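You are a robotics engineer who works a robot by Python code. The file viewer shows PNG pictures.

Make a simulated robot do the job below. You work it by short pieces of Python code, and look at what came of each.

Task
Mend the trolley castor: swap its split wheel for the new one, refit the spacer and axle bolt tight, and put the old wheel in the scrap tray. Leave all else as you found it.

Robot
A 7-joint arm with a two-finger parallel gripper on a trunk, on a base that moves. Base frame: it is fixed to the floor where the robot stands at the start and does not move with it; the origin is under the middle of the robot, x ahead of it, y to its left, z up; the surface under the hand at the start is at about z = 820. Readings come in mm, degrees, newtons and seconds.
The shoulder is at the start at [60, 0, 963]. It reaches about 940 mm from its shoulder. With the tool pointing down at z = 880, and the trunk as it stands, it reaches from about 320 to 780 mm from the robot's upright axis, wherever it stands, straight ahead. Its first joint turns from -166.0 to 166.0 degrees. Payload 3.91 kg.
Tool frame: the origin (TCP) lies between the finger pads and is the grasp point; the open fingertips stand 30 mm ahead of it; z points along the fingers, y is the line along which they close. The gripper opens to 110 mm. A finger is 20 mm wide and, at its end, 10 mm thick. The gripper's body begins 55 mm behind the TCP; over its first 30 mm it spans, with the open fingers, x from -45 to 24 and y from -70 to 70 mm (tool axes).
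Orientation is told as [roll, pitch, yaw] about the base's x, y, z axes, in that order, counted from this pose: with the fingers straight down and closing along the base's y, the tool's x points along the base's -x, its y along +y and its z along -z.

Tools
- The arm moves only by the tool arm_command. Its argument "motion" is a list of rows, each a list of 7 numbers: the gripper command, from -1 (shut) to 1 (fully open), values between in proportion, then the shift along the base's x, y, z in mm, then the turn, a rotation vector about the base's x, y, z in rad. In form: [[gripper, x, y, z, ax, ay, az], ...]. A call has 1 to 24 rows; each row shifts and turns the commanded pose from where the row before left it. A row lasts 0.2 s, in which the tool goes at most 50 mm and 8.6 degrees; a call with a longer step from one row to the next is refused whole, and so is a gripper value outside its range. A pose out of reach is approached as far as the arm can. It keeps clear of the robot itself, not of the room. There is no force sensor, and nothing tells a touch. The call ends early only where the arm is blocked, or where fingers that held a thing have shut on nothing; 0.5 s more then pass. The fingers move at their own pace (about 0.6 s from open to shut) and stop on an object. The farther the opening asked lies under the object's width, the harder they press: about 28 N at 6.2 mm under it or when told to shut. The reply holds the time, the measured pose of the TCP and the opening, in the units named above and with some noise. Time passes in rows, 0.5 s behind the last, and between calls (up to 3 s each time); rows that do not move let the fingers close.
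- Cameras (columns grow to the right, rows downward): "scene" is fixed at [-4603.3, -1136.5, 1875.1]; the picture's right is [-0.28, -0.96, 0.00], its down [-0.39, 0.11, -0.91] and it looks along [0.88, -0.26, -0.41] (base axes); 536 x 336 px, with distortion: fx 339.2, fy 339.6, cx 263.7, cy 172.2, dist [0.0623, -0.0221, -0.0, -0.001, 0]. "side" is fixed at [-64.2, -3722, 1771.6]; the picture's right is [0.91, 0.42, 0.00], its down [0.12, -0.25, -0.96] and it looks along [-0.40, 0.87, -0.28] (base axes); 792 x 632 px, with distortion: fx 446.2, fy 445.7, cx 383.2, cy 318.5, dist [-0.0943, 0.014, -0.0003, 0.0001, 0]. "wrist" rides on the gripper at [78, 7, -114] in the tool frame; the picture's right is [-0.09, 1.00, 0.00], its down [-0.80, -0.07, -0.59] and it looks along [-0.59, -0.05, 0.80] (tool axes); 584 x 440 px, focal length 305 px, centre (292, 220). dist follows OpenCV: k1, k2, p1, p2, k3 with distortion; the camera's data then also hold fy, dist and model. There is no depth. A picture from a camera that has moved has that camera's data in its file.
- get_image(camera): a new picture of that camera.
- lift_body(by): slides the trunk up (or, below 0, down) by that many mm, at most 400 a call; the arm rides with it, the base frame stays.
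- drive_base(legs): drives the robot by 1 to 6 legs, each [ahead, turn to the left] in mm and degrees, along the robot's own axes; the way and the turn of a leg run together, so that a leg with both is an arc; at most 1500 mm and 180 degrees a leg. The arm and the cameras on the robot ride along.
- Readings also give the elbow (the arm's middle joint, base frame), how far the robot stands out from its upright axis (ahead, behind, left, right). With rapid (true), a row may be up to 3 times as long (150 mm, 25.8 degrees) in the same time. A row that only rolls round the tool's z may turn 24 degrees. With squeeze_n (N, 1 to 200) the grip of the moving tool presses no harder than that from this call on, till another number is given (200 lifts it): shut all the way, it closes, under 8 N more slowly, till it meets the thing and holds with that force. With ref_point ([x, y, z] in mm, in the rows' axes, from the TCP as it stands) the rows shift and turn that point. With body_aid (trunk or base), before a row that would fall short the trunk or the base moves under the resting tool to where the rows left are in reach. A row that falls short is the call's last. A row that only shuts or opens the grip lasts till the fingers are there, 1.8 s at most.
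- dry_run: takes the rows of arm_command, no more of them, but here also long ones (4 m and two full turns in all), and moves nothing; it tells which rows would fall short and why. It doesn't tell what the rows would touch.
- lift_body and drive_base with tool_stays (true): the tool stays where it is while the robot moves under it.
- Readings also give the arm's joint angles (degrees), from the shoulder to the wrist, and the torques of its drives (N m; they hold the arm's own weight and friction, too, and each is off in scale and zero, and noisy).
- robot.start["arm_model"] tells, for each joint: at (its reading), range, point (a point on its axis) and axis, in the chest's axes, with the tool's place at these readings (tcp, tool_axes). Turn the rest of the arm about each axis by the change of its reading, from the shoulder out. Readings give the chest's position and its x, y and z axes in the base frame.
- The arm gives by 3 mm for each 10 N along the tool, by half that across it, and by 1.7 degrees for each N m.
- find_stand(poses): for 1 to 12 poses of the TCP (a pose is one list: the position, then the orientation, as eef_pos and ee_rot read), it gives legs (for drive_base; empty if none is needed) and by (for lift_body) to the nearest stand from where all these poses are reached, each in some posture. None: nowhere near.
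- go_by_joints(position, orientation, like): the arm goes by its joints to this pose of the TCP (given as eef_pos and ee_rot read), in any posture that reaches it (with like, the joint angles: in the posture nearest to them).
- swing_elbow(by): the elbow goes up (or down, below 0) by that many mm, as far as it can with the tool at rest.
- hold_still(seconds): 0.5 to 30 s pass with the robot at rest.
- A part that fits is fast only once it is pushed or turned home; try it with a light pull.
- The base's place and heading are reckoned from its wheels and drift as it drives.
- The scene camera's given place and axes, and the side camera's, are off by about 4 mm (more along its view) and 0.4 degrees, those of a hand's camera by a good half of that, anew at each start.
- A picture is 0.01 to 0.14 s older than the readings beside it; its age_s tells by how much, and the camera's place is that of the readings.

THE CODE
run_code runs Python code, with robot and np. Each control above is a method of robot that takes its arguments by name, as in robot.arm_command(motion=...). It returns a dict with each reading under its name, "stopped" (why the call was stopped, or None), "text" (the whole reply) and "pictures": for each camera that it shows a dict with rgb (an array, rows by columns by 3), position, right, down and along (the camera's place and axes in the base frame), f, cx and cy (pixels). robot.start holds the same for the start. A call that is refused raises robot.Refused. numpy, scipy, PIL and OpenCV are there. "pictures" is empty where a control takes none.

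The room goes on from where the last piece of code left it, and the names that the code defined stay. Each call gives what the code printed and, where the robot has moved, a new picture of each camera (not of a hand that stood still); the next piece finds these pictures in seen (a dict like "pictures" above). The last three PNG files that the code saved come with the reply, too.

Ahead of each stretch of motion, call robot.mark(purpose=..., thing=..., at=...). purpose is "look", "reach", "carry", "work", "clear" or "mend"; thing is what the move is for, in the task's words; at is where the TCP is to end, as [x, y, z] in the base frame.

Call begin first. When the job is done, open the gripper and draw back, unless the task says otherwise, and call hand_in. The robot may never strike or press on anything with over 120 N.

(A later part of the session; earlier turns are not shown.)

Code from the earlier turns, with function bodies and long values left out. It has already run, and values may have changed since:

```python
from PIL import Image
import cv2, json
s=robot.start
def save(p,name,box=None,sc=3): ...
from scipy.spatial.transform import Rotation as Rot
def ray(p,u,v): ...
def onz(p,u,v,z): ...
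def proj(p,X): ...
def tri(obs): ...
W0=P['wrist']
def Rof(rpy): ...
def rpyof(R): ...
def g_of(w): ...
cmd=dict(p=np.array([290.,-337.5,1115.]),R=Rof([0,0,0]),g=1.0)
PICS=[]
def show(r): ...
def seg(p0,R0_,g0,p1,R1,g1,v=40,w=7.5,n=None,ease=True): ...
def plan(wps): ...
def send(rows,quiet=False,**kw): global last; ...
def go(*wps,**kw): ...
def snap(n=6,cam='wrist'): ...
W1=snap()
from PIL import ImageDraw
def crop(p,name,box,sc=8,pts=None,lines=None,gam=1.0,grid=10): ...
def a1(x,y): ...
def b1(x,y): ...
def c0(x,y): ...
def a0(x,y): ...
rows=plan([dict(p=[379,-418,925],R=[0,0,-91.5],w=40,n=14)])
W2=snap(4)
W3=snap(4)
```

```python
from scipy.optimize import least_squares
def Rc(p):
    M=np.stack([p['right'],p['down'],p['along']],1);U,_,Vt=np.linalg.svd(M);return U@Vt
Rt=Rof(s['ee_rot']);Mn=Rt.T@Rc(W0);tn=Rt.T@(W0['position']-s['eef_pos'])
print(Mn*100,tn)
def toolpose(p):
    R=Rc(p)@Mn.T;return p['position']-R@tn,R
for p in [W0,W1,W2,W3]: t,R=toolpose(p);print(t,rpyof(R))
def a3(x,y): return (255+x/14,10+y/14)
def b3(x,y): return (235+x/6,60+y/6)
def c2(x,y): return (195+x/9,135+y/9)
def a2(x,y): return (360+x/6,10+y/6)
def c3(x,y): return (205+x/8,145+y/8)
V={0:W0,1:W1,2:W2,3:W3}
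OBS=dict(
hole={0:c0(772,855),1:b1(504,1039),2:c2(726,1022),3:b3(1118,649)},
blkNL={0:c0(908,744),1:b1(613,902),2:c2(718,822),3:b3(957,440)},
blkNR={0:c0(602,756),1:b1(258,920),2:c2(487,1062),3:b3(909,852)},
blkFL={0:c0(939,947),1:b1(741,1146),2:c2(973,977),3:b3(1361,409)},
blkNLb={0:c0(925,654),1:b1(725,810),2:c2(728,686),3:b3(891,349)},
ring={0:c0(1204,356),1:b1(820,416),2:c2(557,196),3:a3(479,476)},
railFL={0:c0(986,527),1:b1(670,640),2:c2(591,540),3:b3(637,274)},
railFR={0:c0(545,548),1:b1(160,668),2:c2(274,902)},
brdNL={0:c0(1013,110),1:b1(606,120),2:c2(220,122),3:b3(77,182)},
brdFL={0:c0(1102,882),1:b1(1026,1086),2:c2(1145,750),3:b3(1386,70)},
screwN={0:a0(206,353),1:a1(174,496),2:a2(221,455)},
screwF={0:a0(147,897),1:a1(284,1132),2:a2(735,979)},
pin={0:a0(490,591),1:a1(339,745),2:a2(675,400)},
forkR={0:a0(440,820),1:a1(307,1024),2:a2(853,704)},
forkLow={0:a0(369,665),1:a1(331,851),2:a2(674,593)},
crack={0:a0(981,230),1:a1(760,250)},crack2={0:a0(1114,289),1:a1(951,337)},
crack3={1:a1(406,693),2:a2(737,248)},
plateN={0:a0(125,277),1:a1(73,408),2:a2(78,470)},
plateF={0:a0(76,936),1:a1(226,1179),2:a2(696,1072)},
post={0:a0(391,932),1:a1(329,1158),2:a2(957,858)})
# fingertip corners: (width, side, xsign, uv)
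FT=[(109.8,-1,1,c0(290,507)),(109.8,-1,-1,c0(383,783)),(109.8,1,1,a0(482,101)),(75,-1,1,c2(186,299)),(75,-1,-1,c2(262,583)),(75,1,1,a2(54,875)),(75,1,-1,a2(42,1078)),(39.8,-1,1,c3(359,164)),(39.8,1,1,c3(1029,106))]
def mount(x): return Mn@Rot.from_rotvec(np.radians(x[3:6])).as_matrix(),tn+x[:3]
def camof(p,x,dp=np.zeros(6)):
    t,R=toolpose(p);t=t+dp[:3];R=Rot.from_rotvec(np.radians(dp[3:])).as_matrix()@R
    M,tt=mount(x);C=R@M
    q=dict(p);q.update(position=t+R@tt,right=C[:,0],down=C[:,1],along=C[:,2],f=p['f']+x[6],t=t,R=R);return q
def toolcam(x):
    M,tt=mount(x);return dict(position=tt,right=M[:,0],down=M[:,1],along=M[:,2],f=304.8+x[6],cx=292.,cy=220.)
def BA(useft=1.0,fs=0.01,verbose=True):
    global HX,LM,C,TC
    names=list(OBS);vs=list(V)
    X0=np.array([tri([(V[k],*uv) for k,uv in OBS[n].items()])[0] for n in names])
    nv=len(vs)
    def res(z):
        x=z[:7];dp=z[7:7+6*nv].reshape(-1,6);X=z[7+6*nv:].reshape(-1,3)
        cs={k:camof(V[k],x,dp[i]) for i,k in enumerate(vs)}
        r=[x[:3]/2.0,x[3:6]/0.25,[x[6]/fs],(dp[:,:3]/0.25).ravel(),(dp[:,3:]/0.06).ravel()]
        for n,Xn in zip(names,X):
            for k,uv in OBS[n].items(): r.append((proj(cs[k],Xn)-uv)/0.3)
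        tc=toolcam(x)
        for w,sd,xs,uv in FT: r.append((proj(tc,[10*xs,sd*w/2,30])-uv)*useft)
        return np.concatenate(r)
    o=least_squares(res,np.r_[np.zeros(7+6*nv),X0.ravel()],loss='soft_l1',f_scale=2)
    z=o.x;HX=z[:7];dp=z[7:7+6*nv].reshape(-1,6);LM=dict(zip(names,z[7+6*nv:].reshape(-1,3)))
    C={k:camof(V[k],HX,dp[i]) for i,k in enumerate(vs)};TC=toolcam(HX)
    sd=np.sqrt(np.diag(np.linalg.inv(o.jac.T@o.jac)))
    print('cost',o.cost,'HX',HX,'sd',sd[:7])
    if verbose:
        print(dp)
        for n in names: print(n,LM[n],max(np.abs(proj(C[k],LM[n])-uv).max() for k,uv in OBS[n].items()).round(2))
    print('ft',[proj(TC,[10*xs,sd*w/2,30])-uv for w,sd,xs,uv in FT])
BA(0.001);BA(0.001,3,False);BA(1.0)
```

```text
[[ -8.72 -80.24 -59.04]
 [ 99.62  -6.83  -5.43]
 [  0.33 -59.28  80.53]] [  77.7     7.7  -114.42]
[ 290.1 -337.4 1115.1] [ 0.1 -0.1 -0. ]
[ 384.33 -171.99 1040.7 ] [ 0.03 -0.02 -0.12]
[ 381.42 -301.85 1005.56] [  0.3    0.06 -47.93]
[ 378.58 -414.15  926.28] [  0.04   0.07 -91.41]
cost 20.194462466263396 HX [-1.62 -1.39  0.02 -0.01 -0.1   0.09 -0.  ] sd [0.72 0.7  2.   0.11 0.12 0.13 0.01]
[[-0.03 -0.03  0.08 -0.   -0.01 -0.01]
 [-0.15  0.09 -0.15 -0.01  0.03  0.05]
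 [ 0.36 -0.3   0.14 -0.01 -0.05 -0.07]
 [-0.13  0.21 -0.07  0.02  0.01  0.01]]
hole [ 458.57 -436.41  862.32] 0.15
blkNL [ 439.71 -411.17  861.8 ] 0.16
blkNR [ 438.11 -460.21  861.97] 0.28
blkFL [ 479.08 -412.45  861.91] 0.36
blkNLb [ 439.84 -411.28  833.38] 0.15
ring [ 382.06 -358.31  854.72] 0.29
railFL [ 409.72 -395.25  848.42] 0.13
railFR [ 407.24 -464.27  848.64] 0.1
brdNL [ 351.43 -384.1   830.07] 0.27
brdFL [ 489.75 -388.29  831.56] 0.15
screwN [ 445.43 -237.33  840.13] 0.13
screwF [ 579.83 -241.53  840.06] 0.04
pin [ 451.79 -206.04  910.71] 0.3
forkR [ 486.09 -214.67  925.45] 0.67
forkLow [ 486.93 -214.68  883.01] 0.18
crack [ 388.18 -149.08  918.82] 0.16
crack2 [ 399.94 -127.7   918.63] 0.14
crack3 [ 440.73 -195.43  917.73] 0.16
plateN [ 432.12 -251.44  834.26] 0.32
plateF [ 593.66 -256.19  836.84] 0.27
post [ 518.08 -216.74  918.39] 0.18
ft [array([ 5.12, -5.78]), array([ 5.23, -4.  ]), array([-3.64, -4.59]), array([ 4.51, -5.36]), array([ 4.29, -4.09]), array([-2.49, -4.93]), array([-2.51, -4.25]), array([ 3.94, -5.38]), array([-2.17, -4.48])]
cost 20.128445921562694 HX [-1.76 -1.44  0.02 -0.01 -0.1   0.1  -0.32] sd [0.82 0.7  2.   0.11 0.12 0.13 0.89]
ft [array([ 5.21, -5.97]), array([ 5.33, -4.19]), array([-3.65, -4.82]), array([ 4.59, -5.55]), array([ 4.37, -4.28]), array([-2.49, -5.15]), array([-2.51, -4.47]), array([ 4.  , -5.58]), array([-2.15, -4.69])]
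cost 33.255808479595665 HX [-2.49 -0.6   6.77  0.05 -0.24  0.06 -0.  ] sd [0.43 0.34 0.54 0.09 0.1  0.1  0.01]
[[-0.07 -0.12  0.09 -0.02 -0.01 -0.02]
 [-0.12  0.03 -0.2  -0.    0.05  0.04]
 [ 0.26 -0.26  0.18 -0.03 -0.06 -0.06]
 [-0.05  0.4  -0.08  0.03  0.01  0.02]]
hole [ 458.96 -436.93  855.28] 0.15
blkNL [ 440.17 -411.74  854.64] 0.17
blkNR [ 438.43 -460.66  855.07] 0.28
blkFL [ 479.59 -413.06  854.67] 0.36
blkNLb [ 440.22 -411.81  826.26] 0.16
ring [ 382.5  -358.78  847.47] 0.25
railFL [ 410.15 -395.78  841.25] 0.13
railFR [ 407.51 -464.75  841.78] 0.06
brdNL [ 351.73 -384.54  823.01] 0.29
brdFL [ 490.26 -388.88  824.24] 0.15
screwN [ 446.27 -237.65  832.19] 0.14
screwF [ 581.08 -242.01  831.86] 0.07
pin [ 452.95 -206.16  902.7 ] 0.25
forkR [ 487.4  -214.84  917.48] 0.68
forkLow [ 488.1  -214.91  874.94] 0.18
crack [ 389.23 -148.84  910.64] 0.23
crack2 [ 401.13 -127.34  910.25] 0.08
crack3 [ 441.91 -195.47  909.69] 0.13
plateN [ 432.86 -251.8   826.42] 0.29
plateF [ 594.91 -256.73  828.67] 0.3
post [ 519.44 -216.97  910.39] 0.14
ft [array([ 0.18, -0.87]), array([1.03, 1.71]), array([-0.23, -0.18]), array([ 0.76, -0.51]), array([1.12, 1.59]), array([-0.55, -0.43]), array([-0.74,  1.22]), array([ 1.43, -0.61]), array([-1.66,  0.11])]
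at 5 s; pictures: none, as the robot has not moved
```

```python
from scipy.ndimage import map_coordinates
def ortho(c,ctr,z,half=20,res=0.04,name=None,gam=1.0,lines=None,ang=0,step=5):
    # top view; picture right = direction ang, picture up = ang+90
    n=int(2*half/res);a=(np.arange(n)+.5)*res-half
    ex=np.array([np.cos(np.radians(ang)),np.sin(np.radians(ang))]);ey=np.array([-ex[1],ex[0]])
    A,B=np.meshgrid(a,-a);XY=np.array(ctr[:2])+A[...,None]*ex+B[...,None]*ey
    uv=proj(c,np.c_[XY.reshape(-1,2),np.full(n*n,z)]).reshape(n,n,2).astype(np.float32)-0.5
    im=cv2.remap(np.asarray(c['rgb'],np.float32),uv[...,0],uv[...,1],cv2.INTER_CUBIC)
    I=Image.fromarray((np.clip(im/255,0,1)**gam*255).astype(np.uint8));D=ImageDraw.Draw(I)
    for k in range(-int(half//step),int(half//step)+1):
        X=(k*step+half)/res;D.line([(X,0),(X,8)],fill=(255,255,0));D.text((X+2,8),str(k*step),fill=(255,255,0))
        D.line([(0,X),(8,X)],fill=(255,255,0));D.text((10,X-4),str(-k*step),fill=(255,255,0))
    cols=[(255,0,0),(0,255,0),(0,255,255),(255,0,255),(255,255,0)]
    for k,L in enumerate(lines or []):
        L=np.array(L)
        if L.shape[1]==3: L=np.array([onz(c,*proj(c,X),z) for X in L])
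        d=L[:,:2]-ctr[:2];D.line([((x+half)/res,(half-y)/res) for x,y in zip(d@ex,d@ey)],fill=cols[k%5])
    if name: I.save(name)
    return I
def circ(c,r,z,n=48,a0=0): 
    t=np.radians(a0)+np.linspace(0,2*np.pi,n+1);return np.c_[c[0]+r*np.cos(t),c[1]+r*np.sin(t),np.full(n+1,z)]
c=C[3];ctr=LM['ring']
gray=np.asarray(c['rgb'])[...,2]
rr=np.arange(5.5,9,0.02);out=[]
for a in range(0,360,5):
    X=np.c_[ctr[0]+rr*np.cos(np.radians(a)),ctr[1]+rr*np.sin(np.radians(a)),np.full(len(rr),ctr[2])]
    uv=proj(c,X)-.5;g=map_coordinates(gray,[uv[:,1],uv[:,0]],order=3);out.append(rr[np.argmax(np.gradient(g))])
out=np.array(out);print(out);print(np.abs(np.fft.rfft(out))[:20]/36)
ortho(c,ctr,ctr[2],14,0.03,'a.png',lines=[circ(ctr,7.5,ctr[2],6)])
ortho(c,np.array([377,-505.]),846.5,20,0.04,'b.png')
ortho(C[1],np.array([429,-157.]),928,20,0.04,'c.png')
```

```text
[7.24 7.   7.04 6.92 7.04 7.08 7.02 6.92 6.86 6.84 6.88 6.96 6.92 6.96
 6.94 6.84 6.82 6.88 6.9  6.92 6.88 6.8  6.84 6.88 7.   7.   6.8  6.8
 6.92 7.02 7.   7.1  7.1  7.   6.98 7.08 7.3  7.22 7.3  7.24 7.36 7.4
 7.44 7.36 7.34 7.34 7.38 7.38 7.4  7.4  7.34 7.58 7.56 7.6  7.6  7.4
 7.44 7.4  7.38 7.36 7.38 7.4  7.44 7.22 7.22 7.28 7.32 7.24 7.08 7.
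 7.2  7.32]
[14.3   0.31  0.03  0.01  0.03  0.02  0.02  0.03  0.01  0.02  0.01  0.03
  0.06  0.    0.03  0.03  0.01  0.02  0.    0.02]
at 5 s; pictures: a.png, b.png, c.png
```

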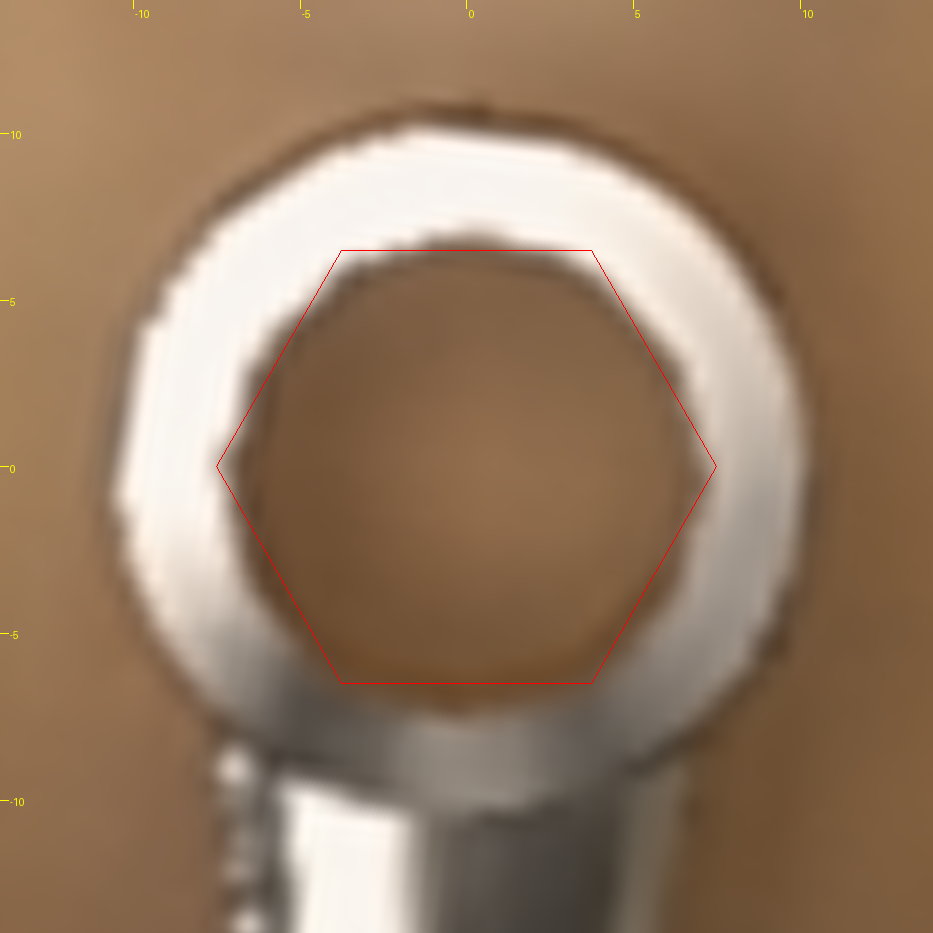

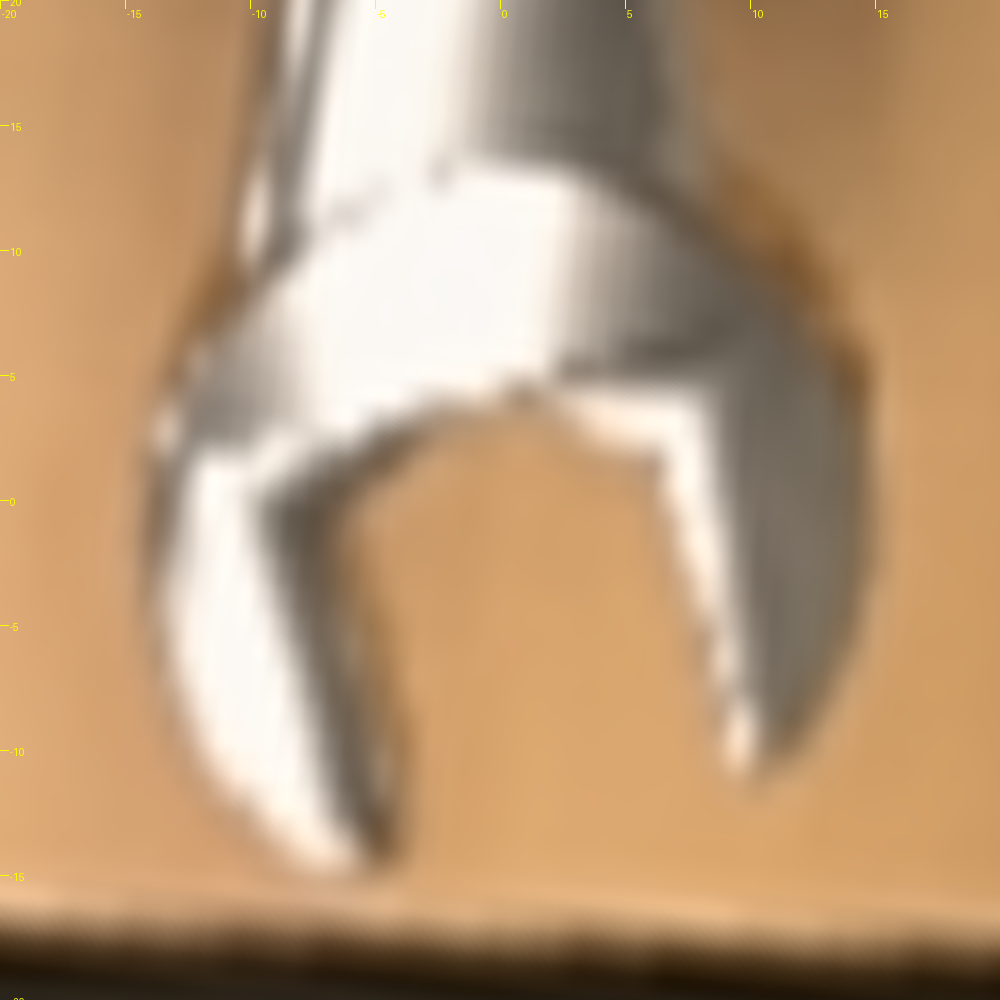

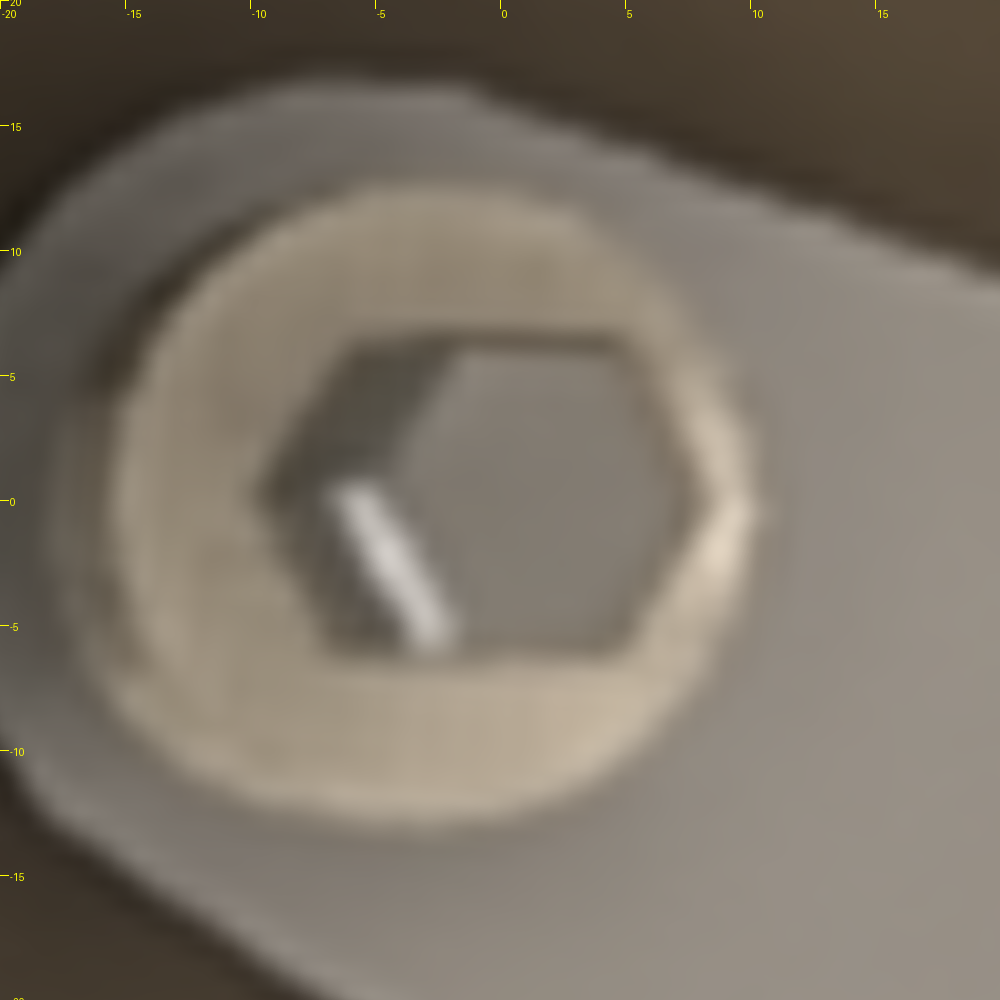

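```python
for l,rr_ in [((300,350),(413,350)),((318,650),(432,650)),((326,900),(446,900))]:
    A=onz(C[3],*b3(*l),843.7);B=onz(C[3],*b3(*rr_),843.7);print((A+B)/2,np.linalg.norm(A-B))
for q in [(165,877),(590,847),(175,940),(610,910),(85,410),(635,362)]: print('rail',onz(C[3],*b3(*q),841.4))
def fitcirc(X):
    A=np.c_[2*X[:,:2],np.ones(len(X))];s_=np.linalg.lstsq(A,(X[:,:2]**2).sum(1),rcond=None)[0];r=np.sqrt(s_[2]+s_[0]**2+s_[1]**2)
    return s_[:2],r,np.std(np.linalg.norm(X[:,:2]-s_[:2],axis=1))
pts=[(470+x/8,45+y/8) for x,y in [(908,238),(700,385),(560,520),(455,700),(423,850),(460,1000),(560,1078),(700,1103),(900,1072)]]
for z in [890,900,910,920,930]: print(z,fitcirc(np.array([onz(C[1],*q,z) for q in pts])))
def dry(wps):
    print(robot.dry_run(motion=[[float(x) for x in r] for r in plan(wps)])['text'])
dry([dict(p=[379,-447,900],R=[0,0,0],n=4),dict(R=[0,0,88],n=4),dict(p=[379,-447,865],n=1),dict(p=[379,-447,970],n=1),dict(p=[474,-114,970],R=[0,0,44],n=1),dict(p=[429,-95,947],R=[0,0,90],n=1),dict(p=[370,-140,947],R=[0,0,164],n=1)])
```

```text
[ 380.81 -399.53  843.7 ] 11.711581553920647
[ 379.15 -433.84  843.7 ] 13.07587900468382
[ 376.92 -468.52  843.7 ] 15.107863276785087
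rail [ 349.39 -463.49  841.4 ]
rail [ 402.89 -464.94  841.4 ]
rail [ 349.   -473.29  841.4 ]
rail [ 405.09 -474.79  841.4 ]
rail [ 351.15 -403.34  841.4 ]
rail [ 409.71 -404.82  841.4 ]
890 (array([424.23,  79.36]), np.float64(52.17468201312912), np.float64(0.23432464139129489))
900 (array([419.77,  69.9 ]), np.float64(50.153927809491925), np.float64(0.2252491188229545))
910 (array([415.31,  60.45]), np.float64(48.13317360585819), np.float64(0.2161735962546018))
920 (array([410.85,  50.99]), np.float64(46.11241940222379), np.float64(0.2070980736862602))
930 (array([406.39,  41.53]), np.float64(44.09166519858717), np.float64(0.19802255111790643))
every row is in reach
at 5 s; pictures: scene, wrist, side
```

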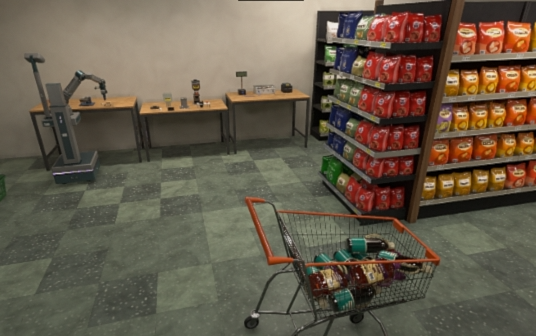

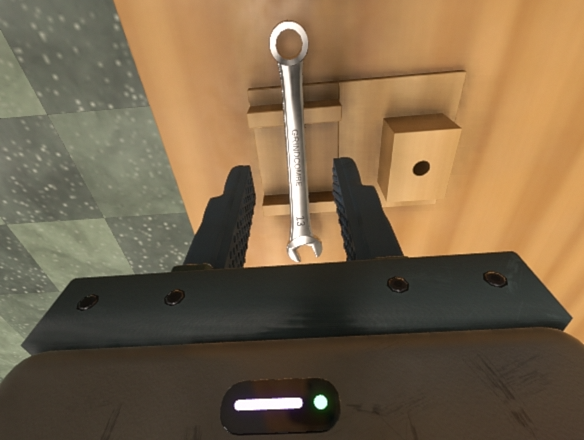

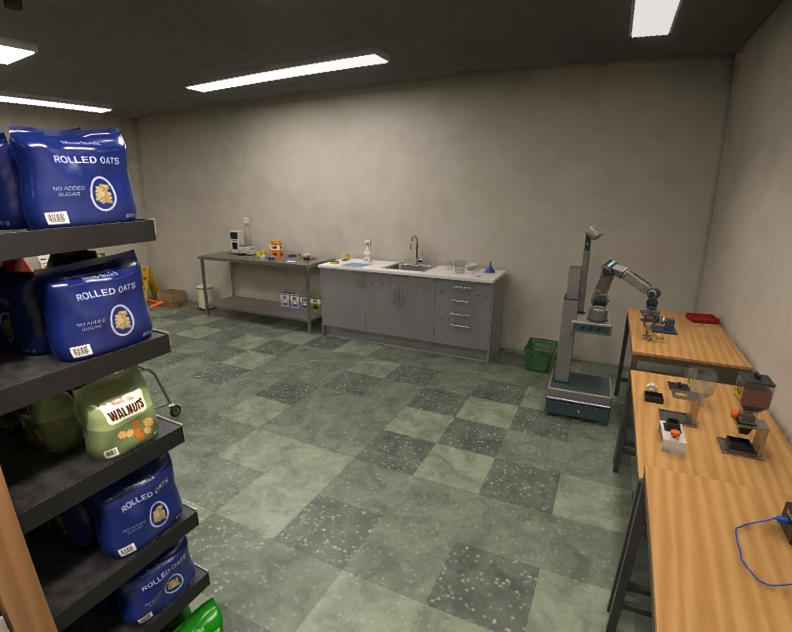

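```python
OFF=np.array([-0.5,-2.0,0.8])   # measured minus commanded
cmd['p']=cmd['p']+OFF
def look(n=3):
    p=snap(n);c=camof(p,HX);c['raw']=p;print('look',len(PICS)-1,'tool',c['t'],rpyof(c['R']));return c
robot.mark(purpose='reach',thing='spanner',at=[378.5,-444.3,864.7])
try:
    r=go(dict(p=[378.5,-444.3,892],R=[0,0,87.3],w=32,n=12))
except robot.Refused as e:
    print(e)
    r=go(dict(p=[378.5,-444.3,892],R=[0,0,87.3],w=32,n=21))
C4=look();crop(C4,'a.png',(130,0,400,275),5,lines=[proj(C4,circ(LM['hole'],4.7,LM['hole'][2])),proj(C4,[[382.5,-358.8,845],[375.5,-508,845]]),proj(C4,circ([379.3,-508.3],7.5,846.5,6,-77.7))])
```

```text
row 1 steps farther than a row can; nothing moved
t 9.9 pos [378.3, -441.2, 891.7] rot [0.2, -0.1, 87.3] w 33.9 stop None
  q [-80.8, -63.4, -98.0, 92.1, -63.4, 82.1, -98.1] tau [0.09, 12.58, 6.35, -4.41, -0.1, -0.01, -0.07]  cmd [ 378.5 -444.3  892. ] [ 0.   0.  87.3]
look 3 tool [ 380.29 -441.86  890.91] [ 0.38 -0.14 87.23]
at 10 s; pictures: scene, wrist, side, a.png
```

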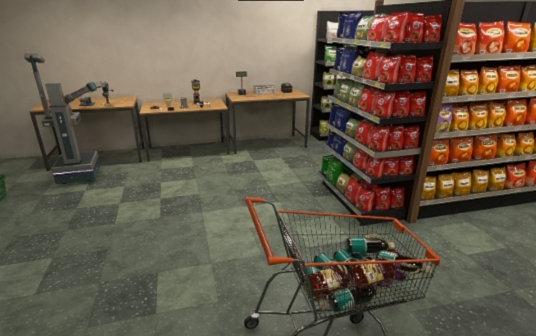

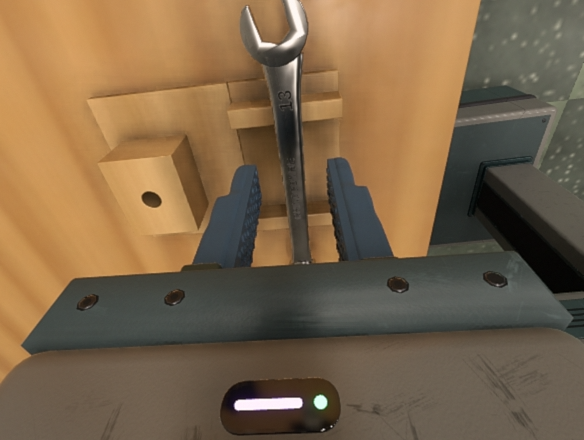

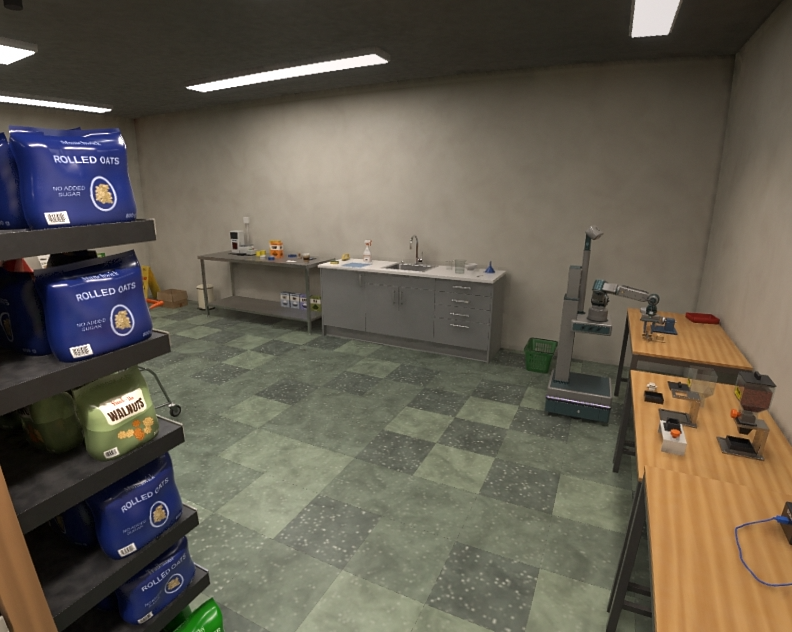

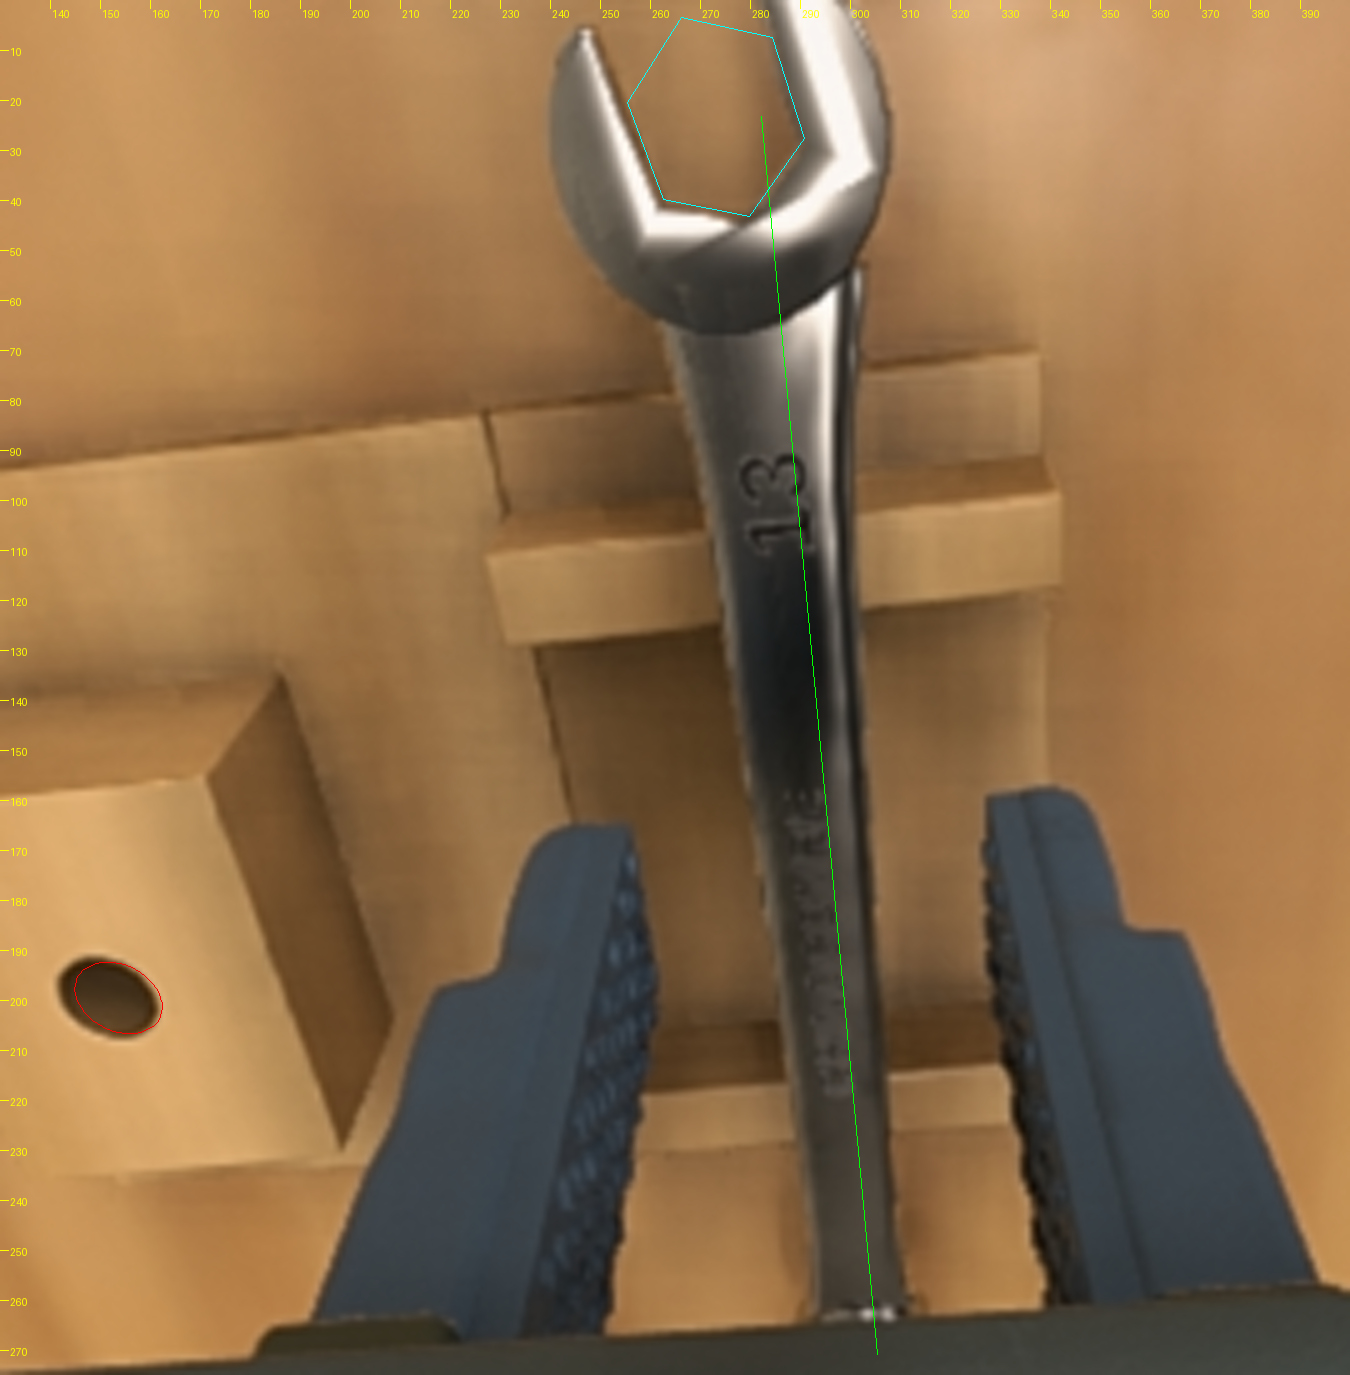

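```python
th=np.radians(36.45);ph=np.radians(5)
al=np.array([-np.sin(th)*np.cos(ph),-np.sin(th)*np.sin(ph),np.cos(th)]);ri=np.array([-np.sin(ph),np.cos(ph),0])
Mn=np.stack([ri,np.cross(al,ri),al],1);tn=np.array([77.7,6.8,-114.4])
W4=C4['raw'];V[4]=W4
for p in V.values(): t,R=toolpose(p);print(t,rpyof(R))
print(last['text'])
print('seen',toolpose(seen['wrist'])[0],rpyof(toolpose(seen['wrist'])[1]))
C4b=look()
def a4(x,y): return (130+x/5,y/5)
OBS['hole'][4]=a4(109,997);OBS['blkNR'][4]=a4(206,776);OBS['blkNL'][4]=a4(342,1153);OBS['railFR'][4]=a4(508,645);OBS['blkNLb'][4]=a4(395,1022)
BA(1.0)
crop(C4b,'a.png',(70,0,400,275),4)
print(np.abs(C4b['rgb']-C4['rgb']).mean(), cv2.phaseCorrelate(C4['rgb'][0:150,80:400,1],C4b['rgb'][0:150,80:400,1]))
```

```text
[ 289.89 -336.86 1115.  ] [-0.08  0.01 -0.  ]
[ 384.11 -171.45 1040.6 ] [-0.15  0.09 -0.12]
[ 381.67 -301.33 1005.46] [  0.12   0.16 -47.93]
[ 379.12 -413.95  926.18] [ -0.14   0.18 -91.41]
[ 379.74 -442.04  890.81] [ 0.2  -0.03 87.23]
clock: 9.9
eef_pos: [378.3, -441.2, 891.7]
ee_rot: [0.2, -0.1, 87.3]
grip_width: 33.9
joint angles: [-80.8, -63.4, -98.0, 92.1, -63.4, 82.1, -98.1]
joint torques: [0.09, 12.58, 6.35, -4.41, -0.1, -0.01, -0.07]
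elbow: [40.8, -346.7, 1128.0]
joints allow a turn about the tool's z of: [290.0, -80.0]
trunk travel left (down, up): [-408.0, 202.0]
robot x, y, heading: [-1.2, -0.1, -0.2]
stands out: [436.0, 250.0, 258.0, 546.0]
chest position: [1.0, 0.5, 962.0]
chest axes: [[1.0, 0.0, -0.0001], [0.0, 1.0, 0.0002], [0.0001, -0.0002, 1.0]]
seen [ 379.74 -442.04  890.81] [ 0.2  -0.03 87.23]
look 4 tool [ 379.74 -442.04  890.81] [ 0.2  -0.03 87.23]
cost 36.881676154193485 HX [-2.15 -0.11  6.97 -0.01 -0.2  -0.04  0.  ] sd [0.37 0.31 0.51 0.08 0.09 0.09 0.01]
[[-0.02 -0.24  0.16 -0.05 -0.02 -0.03]
 [-0.09  0.07 -0.24  0.01  0.05  0.06]
 [ 0.28 -0.25  0.14 -0.02 -0.06 -0.05]
 [ 0.04  0.48 -0.09  0.04  0.    0.01]
 [-0.19  0.02  0.02 -0.    0.    0.  ]]
hole [ 459.79 -436.85  854.5 ] 0.2
blkNL [ 440.99 -411.56  854.08] 0.26
blkNR [ 439.28 -460.72  854.29] 0.24
blkFL [ 480.43 -412.81  854.07] 0.37
blkNLb [ 440.95 -411.62  825.66] 0.16
ring [ 383.01 -358.58  846.84] 0.28
railFL [ 410.79 -395.62  840.61] 0.14
railFR [ 408.7  -465.24  840.64] 0.24
brdNL [ 352.23 -384.46  822.36] 0.32
brdFL [ 491.06 -388.57  823.58] 0.18
screwN [ 446.66 -237.12  831.48] 0.15
screwF [ 581.85 -241.22  831.1 ] 0.07
pin [ 453.2  -205.51  902.19] 0.26
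forkR [ 487.68 -214.13  917.04] 0.68
forkLow [ 488.48 -214.22  874.35] 0.19
crack [ 389.21 -148.24  910.05] 0.22
crack2 [ 401.11 -126.67  909.61] 0.09
crack3 [ 442.1  -194.83  909.22] 0.1
plateN [ 433.26 -251.32  825.7 ] 0.29
plateF [ 595.76 -255.95  827.9 ] 0.26
post [ 519.82 -216.19  909.92] 0.15
ft [array([-0.18, -0.96]), array([0.68, 1.63]), array([-0.45, -0.15]), array([ 0.49, -0.59]), array([0.84, 1.5 ]), array([-0.72, -0.42]), array([-0.99,  1.18]), array([ 1.23, -0.67]), array([-1.81,  0.09])]
5.945248287671233 ((-0.00874490549500706, -0.0007076738903322166), 0.9812769028657652)
at 10 s; pictures: a.png
```

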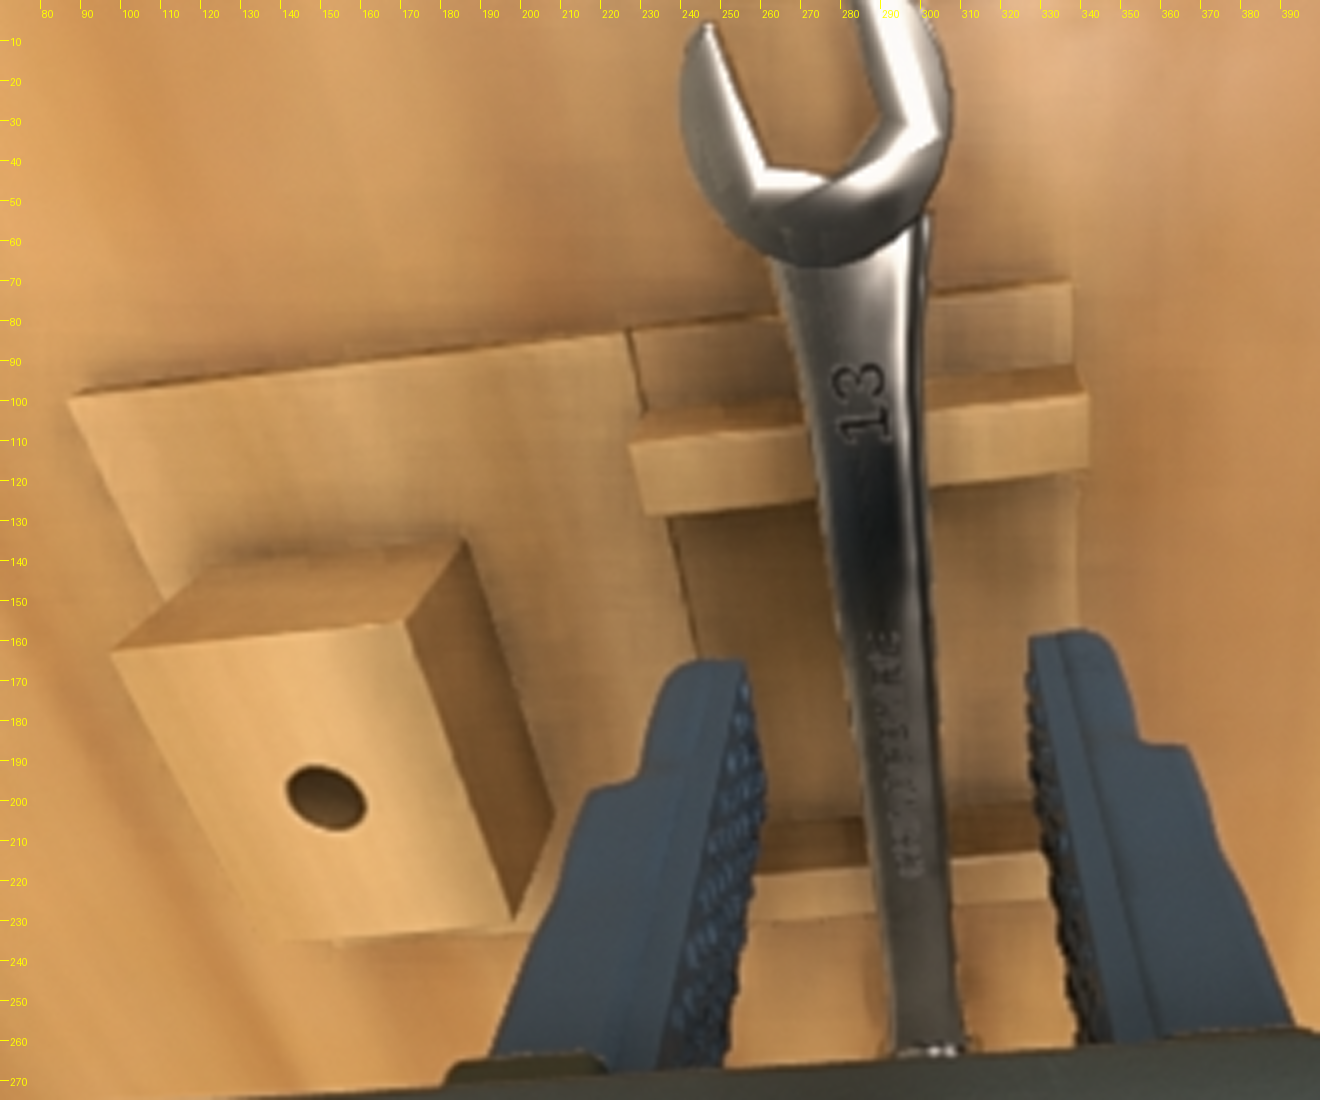

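```python
for l,rr_ in [((725,650),(858,650)),((762,900),(874,900)),((790,1100),(888,1100)),((811,1250),(899,1250))]:
    A=onz(C[4],*a4(*l),843);B=onz(C[4],*a4(*rr_),843);print((A+B)/2,np.linalg.norm(A-B))
cmd['p']=cmd['p']-OFF   # the offset was only friction
r=go(dict(p=[379.3,-445,864],w=26,n=3),dict(w=0,n=1),dict(n=2))
C5=look();crop(C5,'a.png',(190,0,400,275),5)
```

```text
[ 379.17 -461.46  843.  ] 13.829959921913686
[ 380.38 -431.88  843.  ] 12.933550403032601
[ 381.58 -403.05  843.  ] 12.414608432853948
[ 382.62 -377.47  843.  ] 12.02246136298066
t 11.8 pos [379.5, -445.4, 863.6] rot [-0.1, -0.1, 87.3] w 13.4 stop None
  q [-81.1, -65.3, -99.9, 93.0, -65.4, 79.7, -97.5] tau [-0.43, 13.03, 6.43, -4.53, -0.02, 0.05, -0.03]  cmd [ 379.3 -445.   864. ] [ 0.   0.  87.3]
look 5 tool [ 378.26 -444.47  864.19] [-0.02 -0.14 87.12]
at 12 s; pictures: scene, wrist, side, a.png
```

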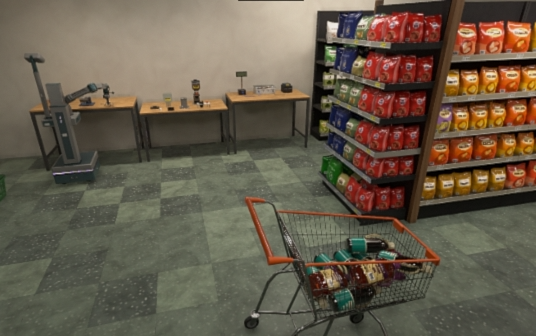

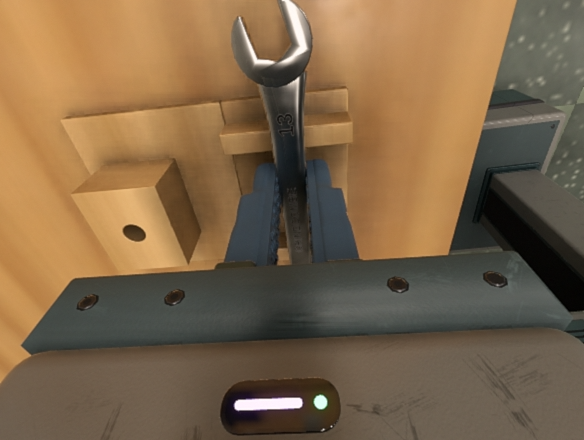

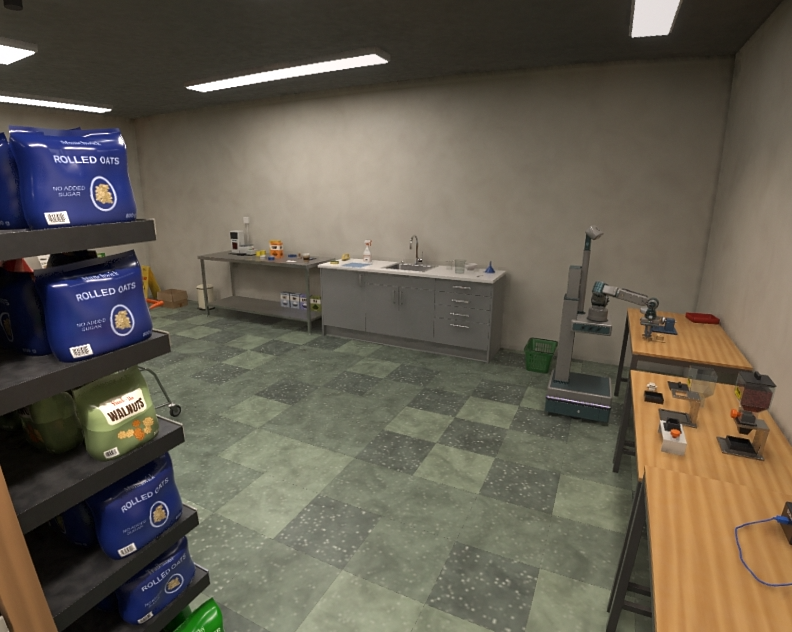

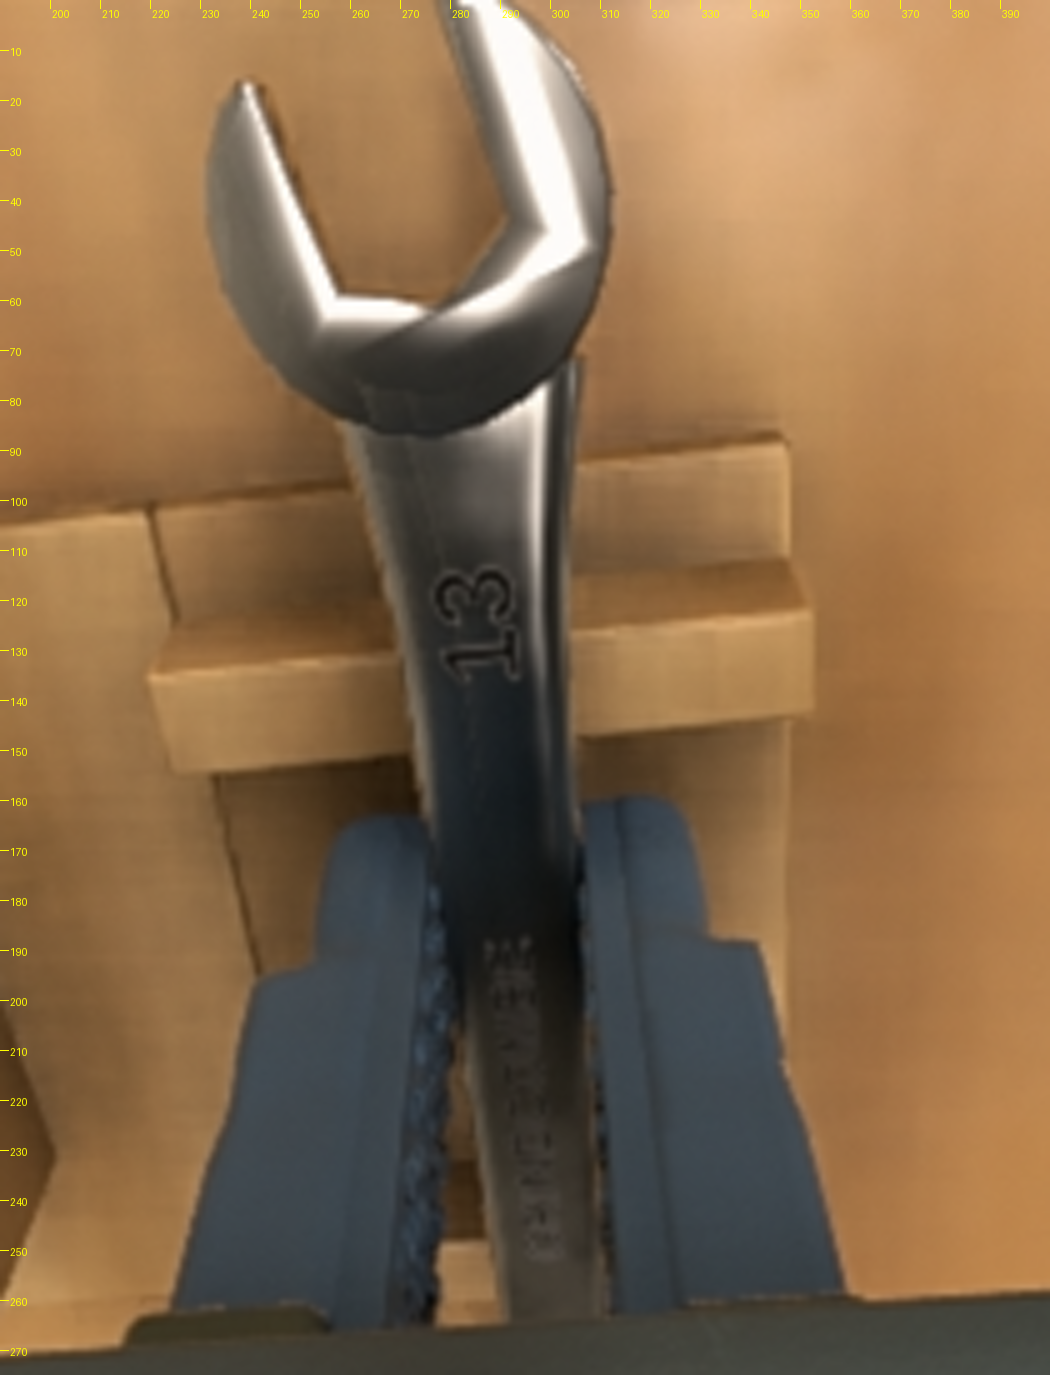

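```python
SP_GRASP=(C5['t'].copy(),87.3)
robot.mark(purpose='carry',thing='spanner',at=[474,-112,946])
r=go(dict(d=[0,0,15],n=1),dict(d=[2,5,35],n=1),dict(p=[400,-370,975],R=[0,0,78],n=3),dict(p=[468,-160,985],R=[0,0,50],n=6))
C6=look();crop(C6,'a.png',(215,0,415,200),7)
```

```text
t 14.5 pos [467.7, -159.6, 984.3] rot [0.2, 0.1, 49.5] w 13.4 stop None
  q [-97.7, -39.5, -93.0, 107.5, -41.1, 74.8, -32.8] tau [-0.64, 8.14, 4.93, -7.94, 0.09, -0.02, -0.06]  cmd [ 468. -160.  985.] [ 0.  0. 50.]
look 6 tool [ 466.43 -159.83  985.05] [ 0.11 -0.04 49.59]
at 14 s; pictures: scene, wrist, side, a.png
```

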